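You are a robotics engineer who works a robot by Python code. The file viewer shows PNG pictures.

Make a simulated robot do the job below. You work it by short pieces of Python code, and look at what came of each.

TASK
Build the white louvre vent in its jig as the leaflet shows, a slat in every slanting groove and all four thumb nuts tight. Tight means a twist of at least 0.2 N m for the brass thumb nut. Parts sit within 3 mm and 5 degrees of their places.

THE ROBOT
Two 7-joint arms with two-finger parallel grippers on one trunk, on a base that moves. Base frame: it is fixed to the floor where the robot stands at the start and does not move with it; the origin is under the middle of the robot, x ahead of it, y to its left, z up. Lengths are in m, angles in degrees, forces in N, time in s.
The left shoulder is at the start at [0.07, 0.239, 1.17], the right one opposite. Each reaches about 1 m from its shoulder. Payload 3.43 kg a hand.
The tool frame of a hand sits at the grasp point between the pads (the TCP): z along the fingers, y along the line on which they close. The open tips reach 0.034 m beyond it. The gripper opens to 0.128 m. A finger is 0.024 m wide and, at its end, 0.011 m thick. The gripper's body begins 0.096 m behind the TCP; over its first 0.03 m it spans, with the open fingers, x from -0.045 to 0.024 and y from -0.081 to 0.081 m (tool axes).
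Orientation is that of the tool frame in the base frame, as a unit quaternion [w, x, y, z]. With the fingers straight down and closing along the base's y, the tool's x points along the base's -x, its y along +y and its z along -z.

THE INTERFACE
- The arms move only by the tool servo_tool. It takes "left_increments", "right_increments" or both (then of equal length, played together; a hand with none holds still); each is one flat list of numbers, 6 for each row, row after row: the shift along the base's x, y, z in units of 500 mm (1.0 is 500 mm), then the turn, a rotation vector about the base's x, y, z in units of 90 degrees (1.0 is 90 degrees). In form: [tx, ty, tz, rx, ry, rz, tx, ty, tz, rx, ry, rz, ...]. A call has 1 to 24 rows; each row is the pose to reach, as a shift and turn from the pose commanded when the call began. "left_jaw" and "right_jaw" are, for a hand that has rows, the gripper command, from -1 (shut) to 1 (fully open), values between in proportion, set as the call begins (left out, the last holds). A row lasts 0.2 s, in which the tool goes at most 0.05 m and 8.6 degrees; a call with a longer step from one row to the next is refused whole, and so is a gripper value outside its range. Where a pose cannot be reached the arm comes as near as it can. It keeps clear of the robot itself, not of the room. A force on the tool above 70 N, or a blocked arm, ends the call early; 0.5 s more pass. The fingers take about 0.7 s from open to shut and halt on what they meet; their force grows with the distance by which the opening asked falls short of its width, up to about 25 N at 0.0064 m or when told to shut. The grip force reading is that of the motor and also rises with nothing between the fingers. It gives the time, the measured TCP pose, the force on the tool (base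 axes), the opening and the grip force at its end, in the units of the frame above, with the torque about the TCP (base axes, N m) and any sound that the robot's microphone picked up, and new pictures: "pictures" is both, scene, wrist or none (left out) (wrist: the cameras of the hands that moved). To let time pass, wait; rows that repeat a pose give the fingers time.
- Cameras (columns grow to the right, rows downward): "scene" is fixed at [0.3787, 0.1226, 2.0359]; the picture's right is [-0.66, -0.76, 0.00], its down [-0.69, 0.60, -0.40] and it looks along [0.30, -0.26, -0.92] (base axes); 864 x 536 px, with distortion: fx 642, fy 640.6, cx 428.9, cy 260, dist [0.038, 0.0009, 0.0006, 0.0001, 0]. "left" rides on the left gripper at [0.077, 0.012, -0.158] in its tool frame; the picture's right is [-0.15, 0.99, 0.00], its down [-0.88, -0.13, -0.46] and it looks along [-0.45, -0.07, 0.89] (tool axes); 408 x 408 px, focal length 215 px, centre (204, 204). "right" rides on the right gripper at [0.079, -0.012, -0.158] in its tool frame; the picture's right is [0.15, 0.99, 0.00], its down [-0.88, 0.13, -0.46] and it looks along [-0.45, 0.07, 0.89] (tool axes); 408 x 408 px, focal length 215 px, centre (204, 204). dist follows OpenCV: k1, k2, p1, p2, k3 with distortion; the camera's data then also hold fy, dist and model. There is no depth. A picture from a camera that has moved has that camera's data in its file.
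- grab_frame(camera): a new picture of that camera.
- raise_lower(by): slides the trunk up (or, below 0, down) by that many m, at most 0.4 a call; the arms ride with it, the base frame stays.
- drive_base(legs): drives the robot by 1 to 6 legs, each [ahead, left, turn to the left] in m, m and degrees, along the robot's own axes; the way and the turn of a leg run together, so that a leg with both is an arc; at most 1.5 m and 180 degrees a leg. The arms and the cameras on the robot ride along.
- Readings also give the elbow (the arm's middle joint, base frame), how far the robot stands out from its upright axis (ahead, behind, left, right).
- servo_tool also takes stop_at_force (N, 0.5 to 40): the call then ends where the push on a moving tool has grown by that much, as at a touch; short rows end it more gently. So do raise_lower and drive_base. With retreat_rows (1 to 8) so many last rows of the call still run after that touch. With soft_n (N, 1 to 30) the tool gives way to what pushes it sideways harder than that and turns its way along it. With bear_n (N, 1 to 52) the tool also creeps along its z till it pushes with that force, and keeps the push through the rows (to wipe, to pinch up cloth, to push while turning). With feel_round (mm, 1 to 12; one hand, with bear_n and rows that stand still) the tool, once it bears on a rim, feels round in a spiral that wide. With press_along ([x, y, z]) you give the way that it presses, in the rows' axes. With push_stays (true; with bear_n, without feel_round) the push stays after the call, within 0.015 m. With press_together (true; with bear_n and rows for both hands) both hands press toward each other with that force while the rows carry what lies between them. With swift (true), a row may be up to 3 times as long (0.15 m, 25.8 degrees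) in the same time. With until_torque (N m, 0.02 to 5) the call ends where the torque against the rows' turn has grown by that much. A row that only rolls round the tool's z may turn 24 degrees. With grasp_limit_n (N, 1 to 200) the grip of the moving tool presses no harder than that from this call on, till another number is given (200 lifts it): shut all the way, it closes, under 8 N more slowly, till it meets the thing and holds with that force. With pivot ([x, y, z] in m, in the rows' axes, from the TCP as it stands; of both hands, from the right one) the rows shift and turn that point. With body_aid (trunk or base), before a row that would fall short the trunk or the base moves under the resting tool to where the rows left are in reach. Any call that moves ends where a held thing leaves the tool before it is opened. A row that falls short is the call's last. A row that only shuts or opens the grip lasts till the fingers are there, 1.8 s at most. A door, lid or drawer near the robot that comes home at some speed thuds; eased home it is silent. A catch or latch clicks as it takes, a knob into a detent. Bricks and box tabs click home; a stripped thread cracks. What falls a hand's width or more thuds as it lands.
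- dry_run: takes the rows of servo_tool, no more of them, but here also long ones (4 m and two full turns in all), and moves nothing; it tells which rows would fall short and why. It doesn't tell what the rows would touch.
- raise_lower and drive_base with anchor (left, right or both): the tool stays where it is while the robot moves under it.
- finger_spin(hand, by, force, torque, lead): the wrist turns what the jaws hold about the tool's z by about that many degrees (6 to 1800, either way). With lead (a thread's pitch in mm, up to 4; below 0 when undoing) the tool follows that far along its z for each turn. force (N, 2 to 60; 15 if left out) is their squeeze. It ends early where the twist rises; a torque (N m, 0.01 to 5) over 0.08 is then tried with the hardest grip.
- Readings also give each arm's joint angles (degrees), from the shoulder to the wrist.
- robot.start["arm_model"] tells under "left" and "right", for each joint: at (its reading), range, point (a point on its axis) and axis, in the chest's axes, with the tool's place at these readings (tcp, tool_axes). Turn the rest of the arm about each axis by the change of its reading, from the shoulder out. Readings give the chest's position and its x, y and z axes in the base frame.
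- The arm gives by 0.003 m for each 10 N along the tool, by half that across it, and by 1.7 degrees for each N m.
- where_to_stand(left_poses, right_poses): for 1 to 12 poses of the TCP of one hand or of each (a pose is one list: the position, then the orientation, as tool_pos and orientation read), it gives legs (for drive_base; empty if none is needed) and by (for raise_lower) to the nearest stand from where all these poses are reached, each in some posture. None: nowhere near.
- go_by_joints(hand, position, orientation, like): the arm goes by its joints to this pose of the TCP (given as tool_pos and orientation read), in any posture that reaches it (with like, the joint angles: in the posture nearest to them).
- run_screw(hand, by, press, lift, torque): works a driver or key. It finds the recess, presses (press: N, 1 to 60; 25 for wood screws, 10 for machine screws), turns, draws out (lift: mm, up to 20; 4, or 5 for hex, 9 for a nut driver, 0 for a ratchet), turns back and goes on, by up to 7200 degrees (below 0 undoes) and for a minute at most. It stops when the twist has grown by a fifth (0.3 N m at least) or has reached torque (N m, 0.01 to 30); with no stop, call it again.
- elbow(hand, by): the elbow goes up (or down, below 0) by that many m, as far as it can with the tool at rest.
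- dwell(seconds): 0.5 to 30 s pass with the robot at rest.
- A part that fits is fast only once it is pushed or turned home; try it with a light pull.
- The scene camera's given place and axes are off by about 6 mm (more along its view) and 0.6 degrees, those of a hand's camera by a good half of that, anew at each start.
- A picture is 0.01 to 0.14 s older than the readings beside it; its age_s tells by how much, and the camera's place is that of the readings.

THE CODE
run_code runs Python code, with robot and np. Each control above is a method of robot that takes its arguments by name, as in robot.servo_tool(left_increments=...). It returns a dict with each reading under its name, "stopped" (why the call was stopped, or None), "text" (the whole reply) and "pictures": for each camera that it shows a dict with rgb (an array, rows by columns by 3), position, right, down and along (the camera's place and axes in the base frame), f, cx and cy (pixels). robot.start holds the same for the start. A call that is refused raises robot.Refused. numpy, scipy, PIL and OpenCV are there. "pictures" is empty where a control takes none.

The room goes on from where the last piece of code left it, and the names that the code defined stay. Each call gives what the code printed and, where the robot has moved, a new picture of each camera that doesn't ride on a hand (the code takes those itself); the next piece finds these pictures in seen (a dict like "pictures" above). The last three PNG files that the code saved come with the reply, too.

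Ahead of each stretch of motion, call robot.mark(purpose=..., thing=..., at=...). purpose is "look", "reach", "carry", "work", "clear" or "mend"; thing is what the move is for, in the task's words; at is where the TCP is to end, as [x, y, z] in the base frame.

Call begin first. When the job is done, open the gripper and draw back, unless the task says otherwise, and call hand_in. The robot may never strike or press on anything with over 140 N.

Request:
begin()

```text
The code runs in /workdir/runs/start0.
clock: 0.0
left_tool_pos: [0.5611, -0.0679, 1.1473]
left_orientation: [0.0, -0.001, 1.0, 0.001]
left_contact_force: [1.3, -0.6, -1.5]
left_moment: [-0.01, 0.0, 0.0]
left_finger_gap: 0.1281
left_grasp_force: 0.0
left_joint angles: [104.7, 5.6, -76.5, 84.4, -76.5, 105.8, -97.6]
left_elbow: [0.4819, 0.2506, 1.2869]
right_tool_pos: [0.4057, -0.4466, 1.1293]
right_orientation: [-0.001, 0.0, 1.0, 0.001]
right_contact_force: [0.3, -0.2, -0.2]
right_moment: [0.01, 0.02, -0.01]
right_finger_gap: 0.1278
right_grasp_force: 0.1
right_joint angles: [-0.5, 121.5, 11.0, 121.9, 122.0, -81.6, 32.7]
right_elbow: [0.1041, -0.6048, 1.3996]
trunk travel left (down, up): [-0.65, 0.29]
robot x, y, heading: [-0.0008, 0.0006, -0.0]
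stands out: [0.606, 0.299, 0.318, 0.692]
chest position: [0.0044, -0.0036, 1.1694]
chest axes: [[1.0, 0.0, -0.0034], [0.0, 1.0, 0.0019], [0.0034, -0.0019, 1.0]]
at 0 s; pictures: scene
```

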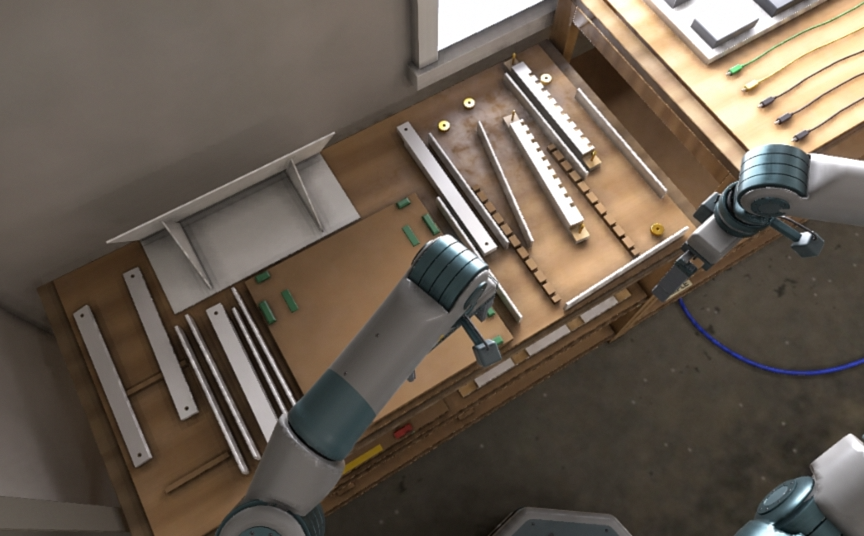

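```python
from PIL import Image
import cv2, os, json
print(robot.start.keys())
print(robot.start['text'])
print(robot.start['arm_model'])
P={}
for c in ['scene','left','right']:
    r=robot.grab_frame(camera=c)
    print(r.keys())
    p=r['pictures'][c]; P[c]=p
    print({k:v for k,v in p.items() if k!='rgb'})
Image.fromarray(P['scene']['rgb']).resize((1728,1072),Image.LANCZOS).save('s.png')
Image.fromarray(P['left']['rgb']).resize((1020,1020),Image.LANCZOS).save('l.png')
Image.fromarray(P['right']['rgb']).resize((1020,1020),Image.LANCZOS).save('r.png')
```

```text
dict_keys(['stopped', 'text', 'clock', 'left_tool_pos', 'left_orientation', 'left_contact_force', 'left_moment', 'left_finger_gap', 'left_grasp_force', 'left_joint angles', 'left_elbow', 'right_tool_pos', 'right_orientation', 'right_contact_force', 'right_moment', 'right_finger_gap', 'right_grasp_force', 'right_joint angles', 'right_elbow', 'trunk travel left (down, up)', 'robot x, y, heading', 'stands out', 'chest position', 'chest axes', 'pictures', 'arm_model'])
clock: 0.0
left_tool_pos: [0.5611, -0.0679, 1.1473]
left_orientation: [0.0, -0.001, 1.0, 0.001]
left_contact_force: [1.3, -0.6, -1.5]
left_moment: [-0.01, 0.0, 0.0]
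left_finger_gap: 0.1281
left_grasp_force: 0.0
left_joint angles: [104.7, 5.6, -76.5, 84.4, -76.5, 105.8, -97.6]
left_elbow: [0.4819, 0.2506, 1.2869]
right_tool_pos: [0.4057, -0.4466, 1.1293]
right_orientation: [-0.001, 0.0, 1.0, 0.001]
right_contact_force: [0.3, -0.2, -0.2]
right_moment: [0.01, 0.02, -0.01]
right_finger_gap: 0.1278
right_grasp_force: 0.1
right_joint angles: [-0.5, 121.5, 11.0, 121.9, 122.0, -81.6, 32.7]
right_elbow: [0.1041, -0.6048, 1.3996]
trunk travel left (down, up): [-0.65, 0.29]
robot x, y, heading: [-0.0008, 0.0006, -0.0]
stands out: [0.606, 0.299, 0.318, 0.692]
chest position: [0.0044, -0.0036, 1.1694]
chest axes: [[1.0, 0.0, -0.0034], [0.0, 1.0, 0.0019], [0.0034, -0.0019, 1.0]]
{'left': {'at': [104.71, 5.6, -76.46, 84.43, -76.48, 105.83, -97.55], 'range': [[-66.0, 170.0], [-23.0, 147.0], [-147.0, 147.0], [2.0, 144.0], [-164.0, 164.0], [-115.0, 115.0], [-172.0, 172.0]], 'point': [[0.066, 0.1655, 0.0003], [0.066, 0.2417, 0.0001], [0.1897, 0.2543, 0.033], [0.4791, 0.2521, 0.118], [0.5236, 0.1557, 0.1552], [0.5521, -0.0624, 0.2184], [0.5525, -0.0626, 0.1634]], 'axis': [[0.0, -1.0, 0.0019], [-0.2572, 0.0019, 0.9663], [-0.9617, -0.098, -0.2558], [0.2721, -0.2348, -0.9332], [-0.1245, 0.953, -0.2761], [0.9913, 0.1311, 0.0056], [-0.006, 0.0028, 1.0]], 'slides': [False, False, False, False, False, False, False], 'tcp': [0.5536, -0.0631, -0.0176], 'tool_axes': [[-1.0, 0.0003, -0.006], [0.0003, 1.0, -0.0028], [0.006, -0.0028, -1.0]]}, 'right': {'at': [-0.47, 121.49, 11.01, 121.86, 121.97, -81.62, 32.68], 'range': [[-66.0, 170.0], [-23.0, 147.0], [-147.0, 147.0], [2.0, 144.0], [-164.0, 164.0], [-115.0, 115.0], [-172.0, 172.0]], 'point': [[0.066, -0.161, 0.0009], [0.066, -0.2372, 0.001], [0.0664, -0.3467, 0.0684], [0.0992, -0.5988, 0.2307], [0.2059, -0.5631,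 0.2325], [0.3966, -0.4408, 0.1999], [0.3969, -0.4409, 0.1449]], 'axis': [[0.0, -1.0, 0.0019], [-1.0, 0.0, 0.0049], [0.0026, -0.8517, 0.524], [-0.1868, 0.5143, 0.837], [0.8331, 0.5345, -0.1425], [0.5406, -0.8413, 0.005], [0.0055, -0.0024, -1.0]], 'slides': [False, False, False, False, False, False, False], 'tcp': [0.3979, -0.4414, -0.0361], 'tool_axes': [[-1.0, -0.0008, -0.0055], [-0.0008, 1.0, -0.0024], [0.0055, -0.0024, -1.0]]}}
dict_keys(['stopped', 'text', 'taken', 'pictures'])
{'position': array([0.3787, 0.1226, 2.0359]), 'right': array([-0.6554, -0.7553,  0.    ]), 'down': array([-0.6934,  0.6017, -0.3964]), 'along': array([ 0.2994, -0.2598, -0.9181]), 'f': 642.0, 'cx': 428.9, 'cy': 260.0, 'fy': 640.6, 'dist': array([0.038 , 0.0009, 0.0006, 0.0001, 0.    ]), 'model': 'radial', 'age_s': 0.081}
dict_keys(['stopped', 'text', 'taken', 'pictures'])
{'position': array([ 0.484 , -0.0566,  1.3056]), 'right': array([1.459e-01, 9.893e-01, 2.000e-04]), 'down': array([ 0.8814, -0.1301,  0.4541]), 'along': array([ 0.4493, -0.0661, -0.8909]), 'f': 215.4, 'cx': 204.0, 'cy': 204.0, 'age_s': 0.072}
dict_keys(['stopped', 'text', 'taken', 'pictures'])
{'position': array([ 0.3282, -0.4576,  1.2862]), 'right': array([-1.478e-01,  9.890e-01,  6.000e-04]), 'down': array([0.8813, 0.1314, 0.4539]), 'along': array([ 0.4488,  0.0676, -0.8911]), 'f': 215.4, 'cx': 204.0, 'cy': 204.0, 'age_s': 0.103}
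at 0 s; pictures: s.png, l.png, r.png
```

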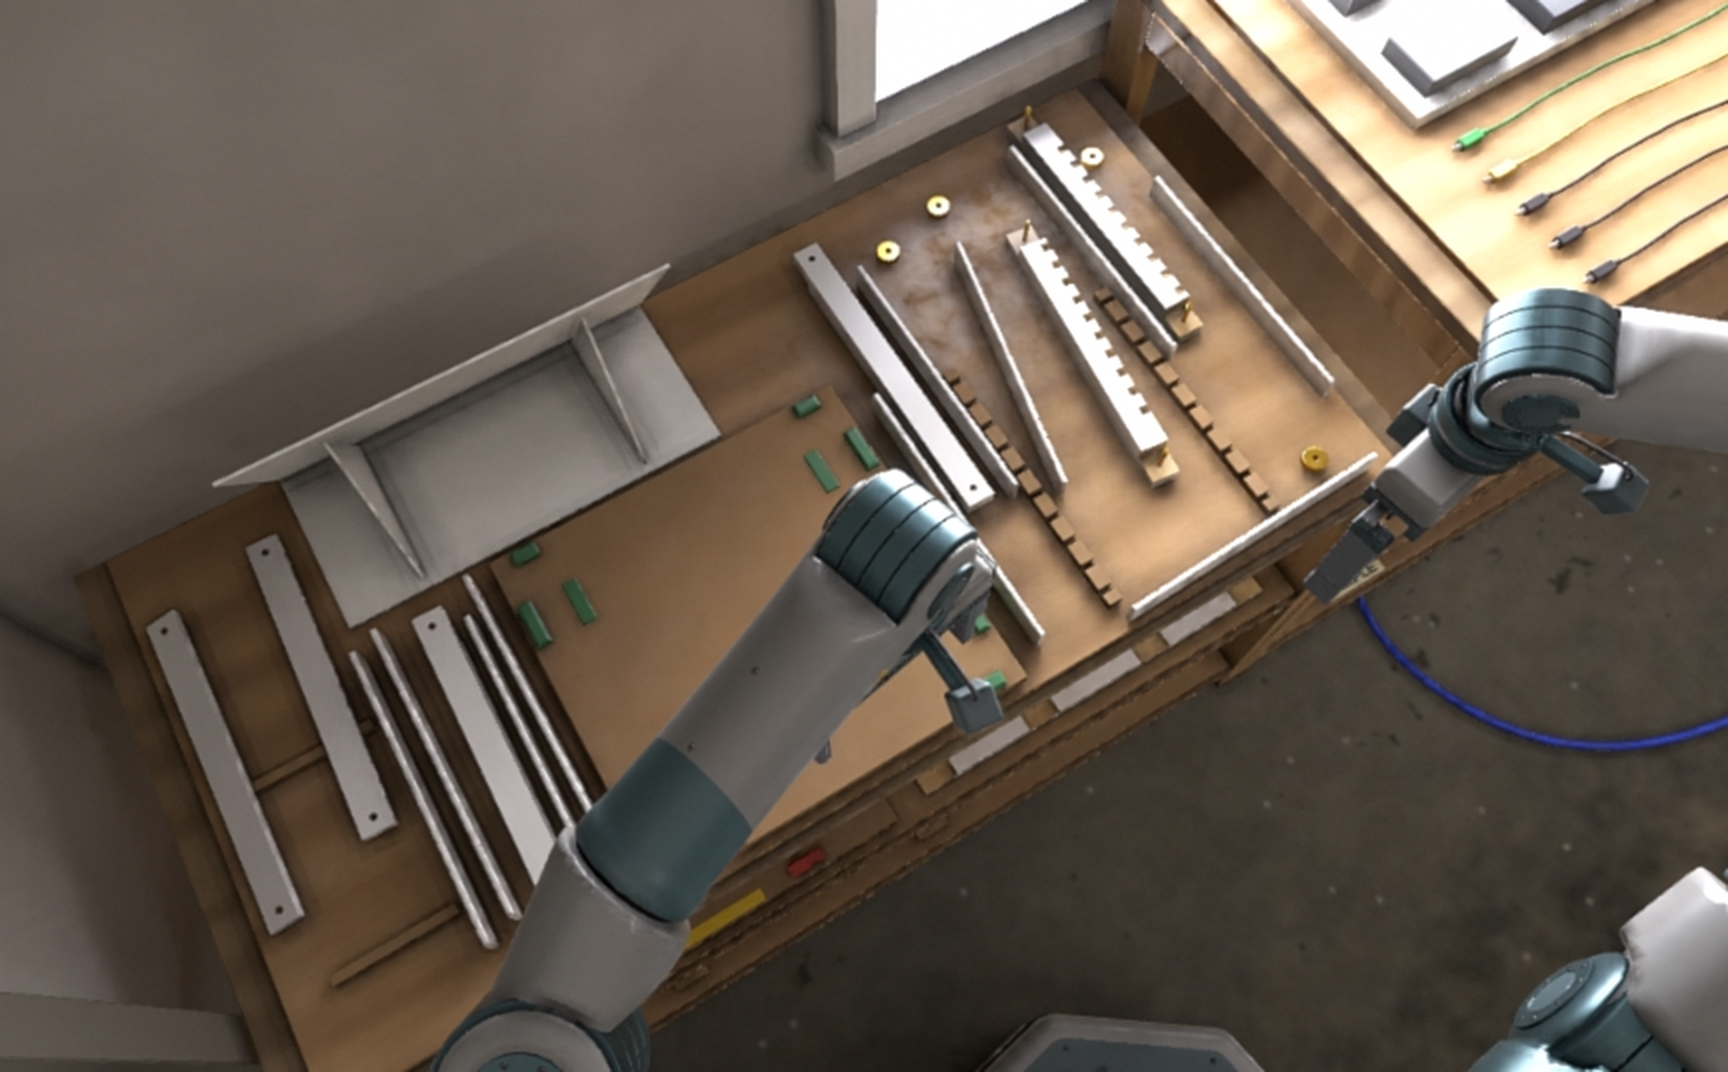

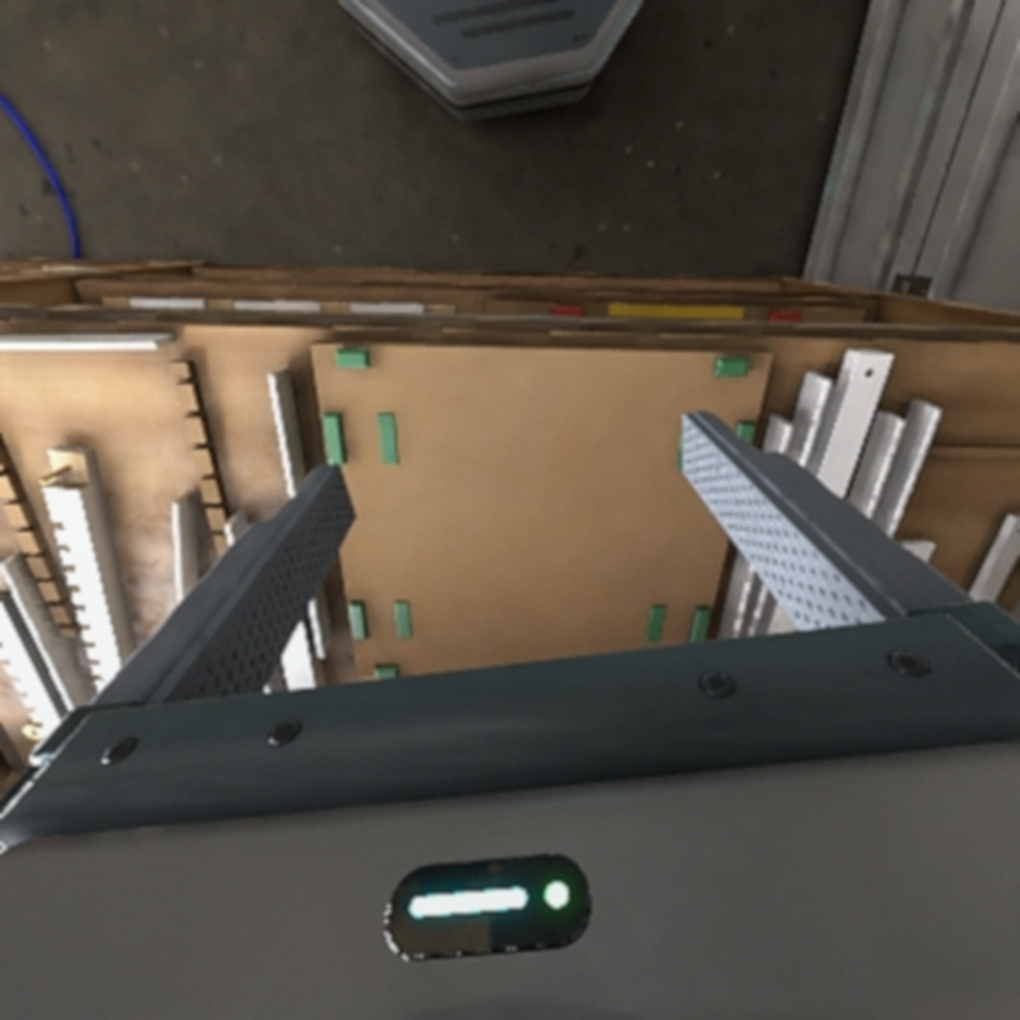

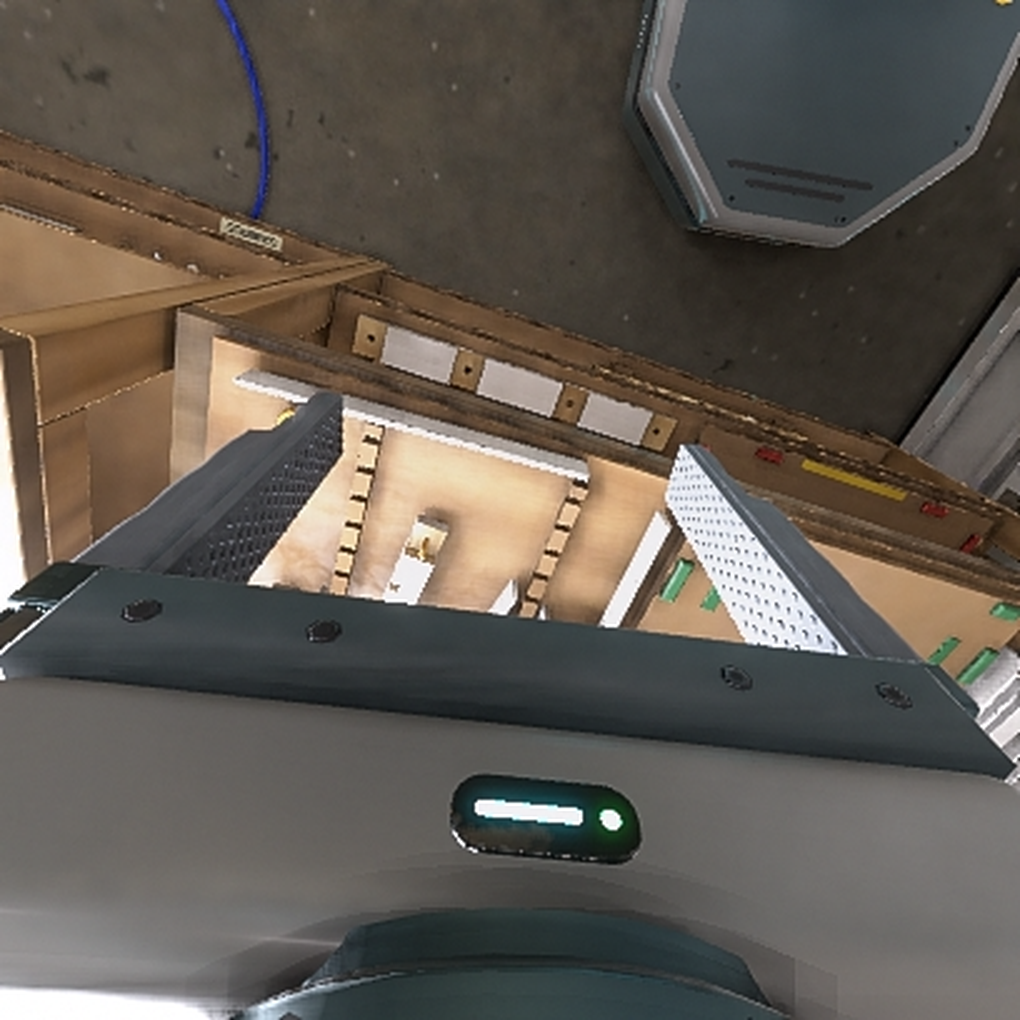

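```python
import numpy as np
from scipy.spatial.transform import Rotation as Rot
from scipy.optimize import least_squares
from PIL import ImageDraw
def proj(p,X):
    X=np.atleast_2d(np.array(X,float))-p['position']
    x=X@p['right'];y=X@p['down'];z=X@p['along']
    x=x/z;y=y/z
    if 'dist' in p and p['dist'] is not None:
        k1,k2,p1,p2,k3=p['dist'];r2=x*x+y*y
        s=1+k1*r2+k2*r2**2+k3*r2**3
        x,y=x*s+2*p1*x*y+p2*(r2+2*x*x),y*s+p1*(r2+2*y*y)+2*p2*x*y
    return np.stack([p['cx']+p['f']*x,p['cy']+p.get('fy',p['f'])*y],-1)
def ray(p,u,v):
    x=(u-p['cx'])/p['f'];y=(v-p['cy'])/p.get('fy',p['f'])
    if 'dist' in p and p['dist'] is not None:
        k1,k2,p1,p2,k3=p['dist'];x0,y0=x,y
        for i in range(10):
            r2=x*x+y*y;s=1+k1*r2+k2*r2**2+k3*r2**3
            x,y=(x0-2*p1*x*y-p2*(r2+2*x*x))/s,(y0-p1*(r2+2*y*y)-2*p2*x*y)/s
    d=x*p['right']+y*p['down']+p['along']
    return d/np.linalg.norm(d)
def atz(p,u,v,z):
    d=ray(p,u,v);return p['position']+d*(z-p['position'][2])/d[2]
def tri(obs):
    A=np.zeros((3,3));b=np.zeros(3)
    for p,u,v in obs:
        d=ray(p,u,v);M=np.eye(3)-np.outer(d,d);A+=M;b+=M@p['position']
    X=np.linalg.solve(A,b)
    return X,[np.round(proj(p,X)[0]-[u,v],1) for p,u,v in obs]
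def crop(p,x0,y0,x1,y1,s,name,grid=0,gamma=1):
    rgb=p['rgb'] if isinstance(p,dict) else p
    if gamma!=1: rgb=(255*(rgb/255.)**gamma).astype(np.uint8)
    im=Image.fromarray(rgb).crop((x0,y0,x1,y1)).resize((int((x1-x0)*s),int((y1-y0)*s)),Image.BICUBIC)
    if grid:
        d=ImageDraw.Draw(im)
        for x in range((x0//grid+1)*grid,x1,grid):
            d.line([((x-x0+.5)*s,0),((x-x0+.5)*s,8)],fill=(255,0,0));d.text(((x-x0+.5)*s+2,8),str(x),fill=(255,0,0))
        for y in range((y0//grid+1)*grid,y1,grid):
            d.line([(0,(y-y0+.5)*s),(8,(y-y0+.5)*s)],fill=(255,0,0));d.text((10,(y-y0+.5)*s-5),str(y),fill=(255,0,0))
    im.save(name);return im
def avg(c,n=6):
    ps=[robot.grab_frame(camera=c)['pictures'][c] for i in range(n)]
    p=dict(ps[-1]);p['rgb']=np.mean([q['rgb'].astype(float) for q in ps],0).round().astype(np.uint8);return p
S0=avg('scene');L0=avg('left');R0=avg('right')
crop(S0,380,30,710,330,5,'a.png',20)
crop(S0,30,120,400,510,4,'b.png',20)
crop(L0,0,110,408,300,4,'c.png',20)
```

```text
at 0 s; pictures: a.png, b.png, c.png
```

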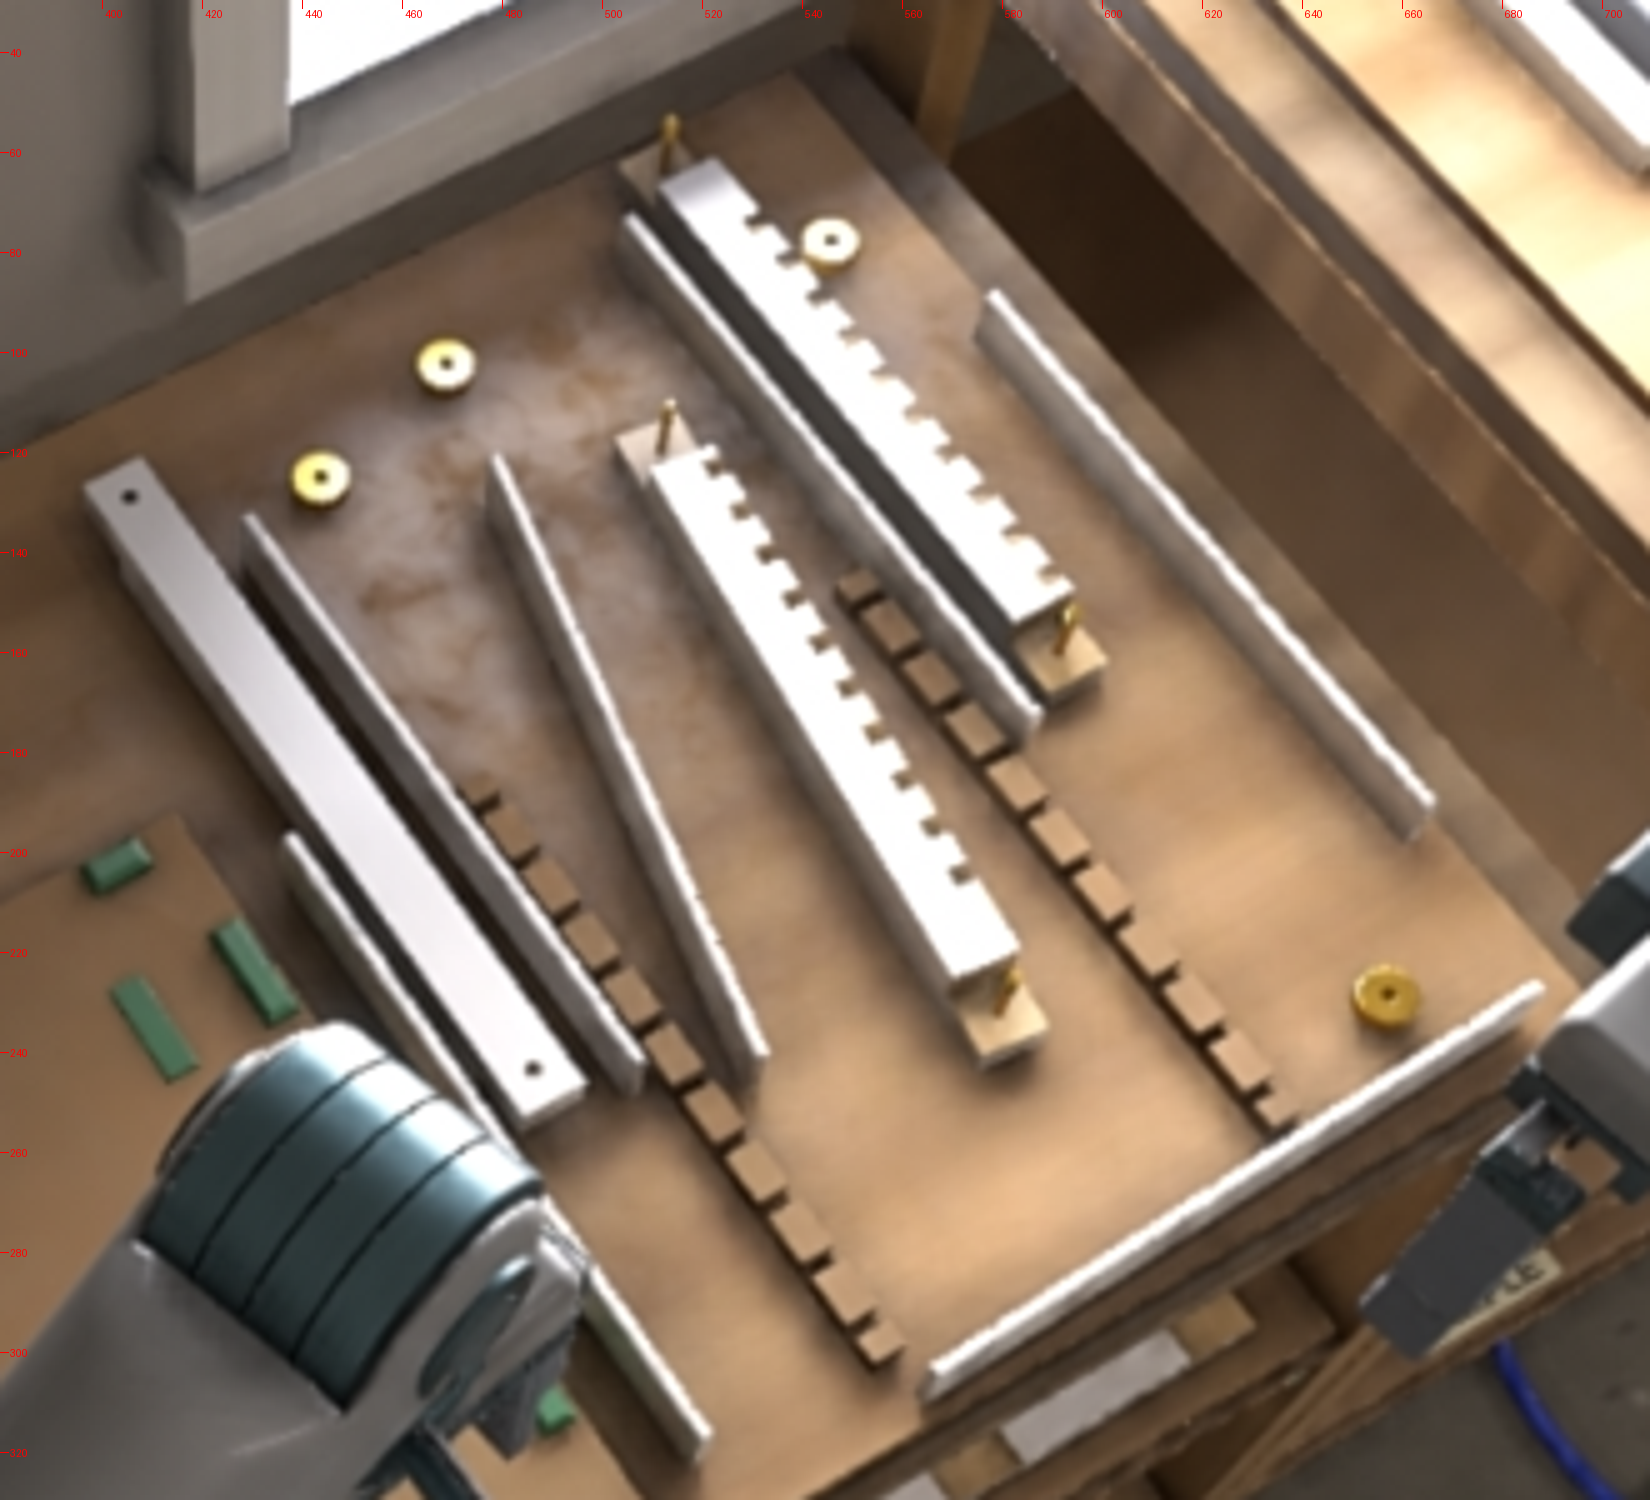

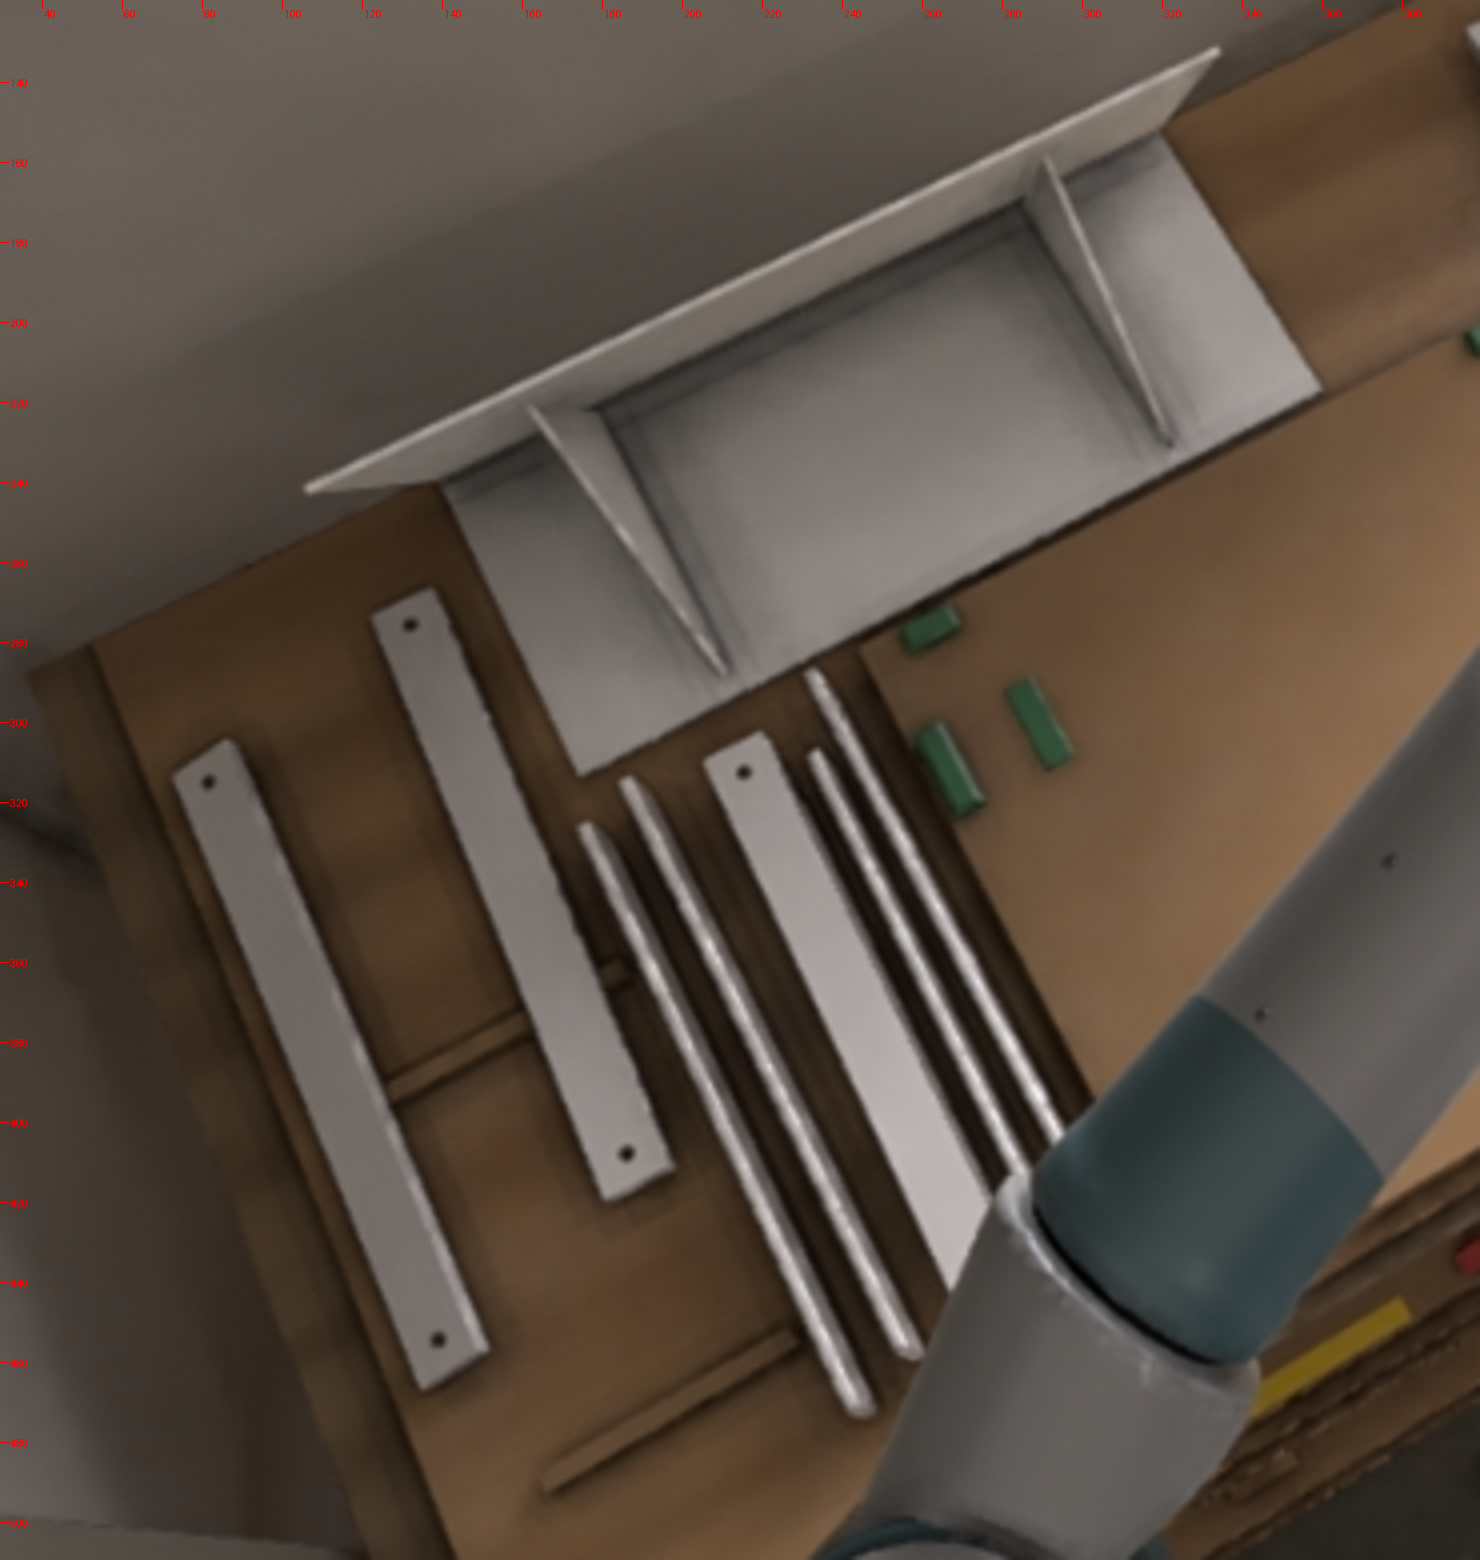

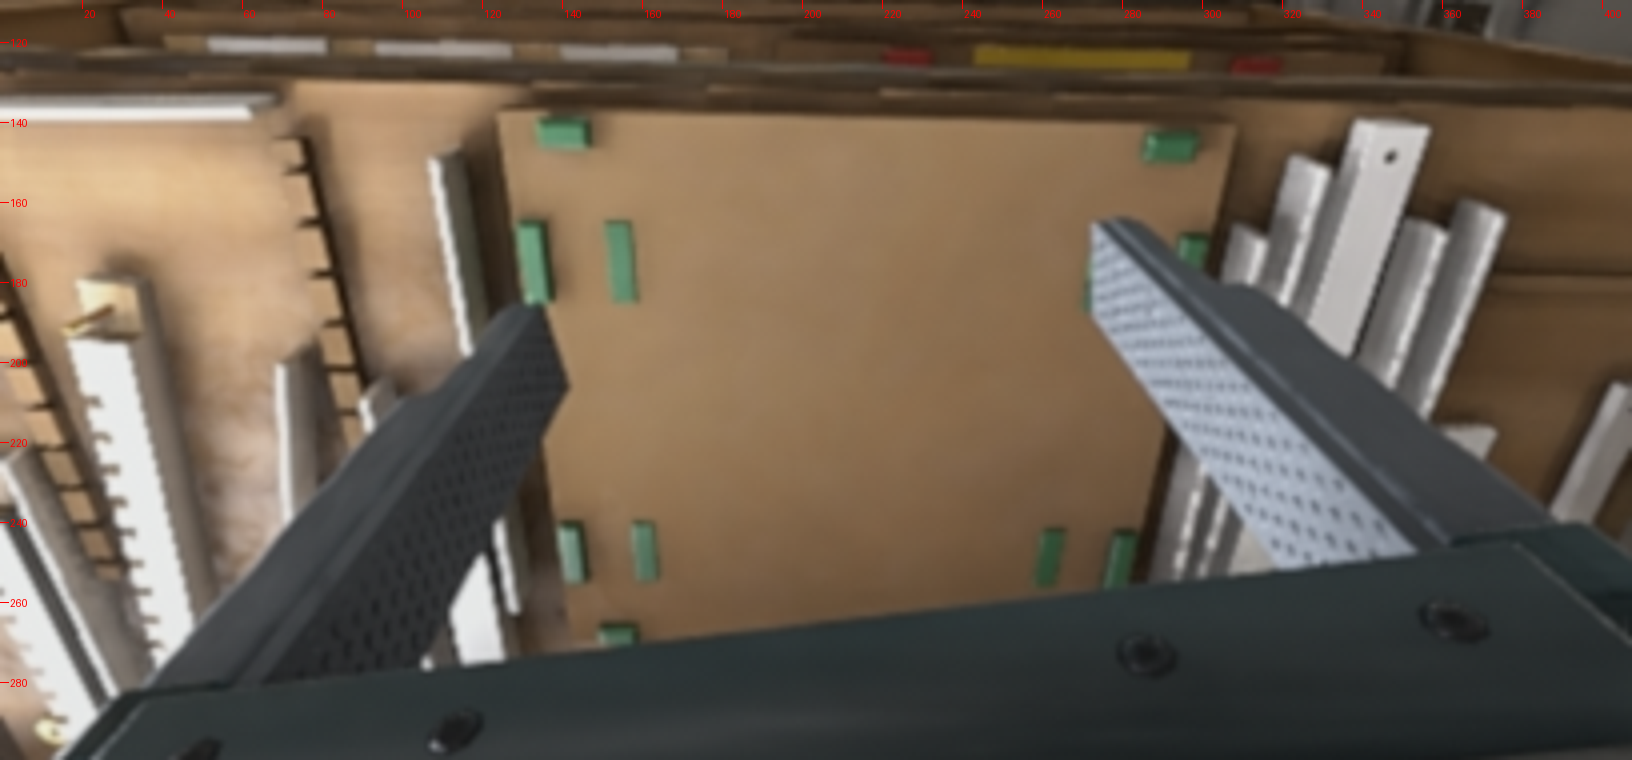

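```python
def c2(x,y,x0,y0,s): return (x0+x/s-.5,y0+y/s-.5)
A=lambda x,y:c2(x,y,380,30,5)
B=lambda x,y:c2(x,y,30,120,4)
C=lambda x,y:c2(x,y,0,110,4)
print(tri([(S0,*A(153,1028)),(L0,*C(645,551))]))
print(tri([(S0,*B(1039,724)),(L0,*C(1050,557))]))
print(tri([(S0,*A(1013,970)),(L0,*C(68,331))]))
print(tri([(S0,*A(885,1345)),(L0,*C(293,150))]))
```

```text
(array([ 0.84116276, -0.22875912,  0.82722423]), [array([ 0.7, -0.4]), array([ 0.6, -0. ])])
(array([0.89011187, 0.04819114, 0.82399194]), [array([ 0., -0.]), array([0., 0.])])
(array([ 0.61572878, -0.49481173,  0.86933566]), [array([0.4, 0.3]), array([0.3, 0.5])])
(array([ 0.54353389, -0.35721334,  0.82634854]), [array([-0.2, -0.3]), array([-0.1, -0.3])])
at 0 s; pictures: none, as the robot has not moved
```

```python
def ortho(p,z,x0,x1,y0,y1,res,name=None,grid=0.05,gamma=1,marks=None):
    # image up = +x, image right = -y
    W=int(round((y1-y0)/res));H=int(round((x1-x0)/res))
    ys=y1-(np.arange(W)+.5)*res;xs=x1-(np.arange(H)+.5)*res
    X,Y=np.meshgrid(xs,ys,indexing='ij')
    uv=proj(p,np.stack([X.ravel(),Y.ravel(),np.full(X.size,z)],-1)).astype(np.float32)
    rgb=p['rgb']
    if gamma!=1: rgb=(255*(rgb/255.)**gamma).astype(np.uint8)
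    im=cv2.remap(rgb,uv[:,0].reshape(H,W),uv[:,1].reshape(H,W),cv2.INTER_CUBIC)
    if name is None: return im
    im=Image.fromarray(im);d=ImageDraw.Draw(im,'RGBA')
    if grid:
        for x in np.arange(np.ceil(x0/grid)*grid,x1,grid):
            v=(x1-x)/res-.5;d.line([(0,v),(W,v)],fill=(0,255,255,60));d.text((2,v+1),'%.3f'%x,fill=(255,0,0))
        for y in np.arange(np.ceil(y0/grid)*grid,y1,grid):
            u=(y1-y)/res-.5;d.line([(u,0),(u,H)],fill=(0,255,255,60));d.text((u+2,2),'%.3f'%y,fill=(255,0,0))
    if marks is not None:
        for m in marks:
            u=(y1-m[1])/res-.5;v=(x1-m[0])/res-.5
            d.line([(u-5,v),(u+5,v)],fill=(255,0,0));d.line([(u,v-5),(u,v+5)],fill=(255,0,0))
    im.save(name);return im
ortho(S0,0.82,0.35,1.35,-0.95,0.65,0.001,'a.png',gamma=0.8)
for u,v in [(139,240),(319,153),(360,216),(174,313)]:
    print(atz(S0,u,v,0.82))
for z in [0.9,1.0,1.05,1.1]:
    print(z,atz(S0,106,242,z),atz(S0,334,132,z))
```

```text
[1.20387884 0.20313628 0.82      ]
[ 1.13078586 -0.2071748   0.82      ]
[ 0.94825812 -0.17778945  0.82      ]
[1.01958311 0.23471807 0.82      ]
0.9 [1.18696773 0.24750039 0.9       ] [ 1.1021366  -0.24073261  0.9       ]
1.0 [1.11581114 0.23650467 1.        ] [ 1.03844819 -0.20874629  1.        ]
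1.05 [1.08023285 0.23100681 1.05      ] [ 1.00660399 -0.19275313  1.05      ]
1.1 [1.04465455 0.22550895 1.1       ] [ 0.97475979 -0.17675997  1.1       ]
at 0 s; pictures: a.png
```

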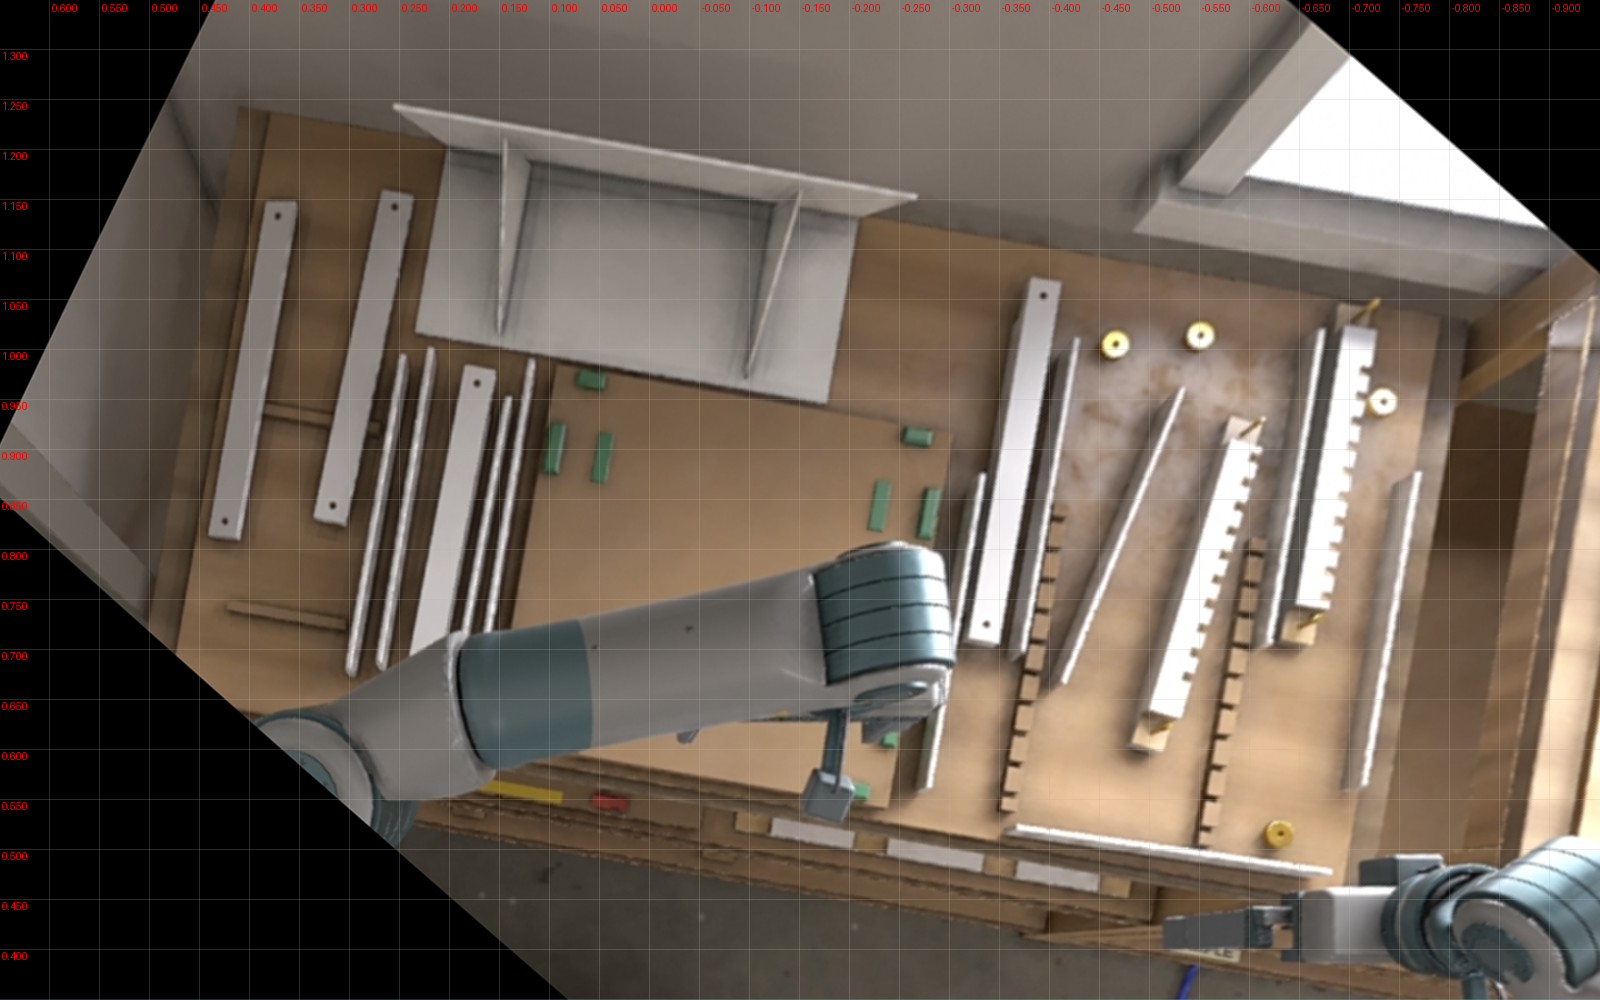

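```python
crop(S0,0,230,200,536,4,'a.png',20,gamma=0.6)
crop(L0,100,0,408,150,5,'b.png',20,gamma=0.7)
crop(R0,0,0,408,290,4,'c.png',20,gamma=0.8)
```

```text
at 0 s; pictures: a.png, b.png, c.png
```

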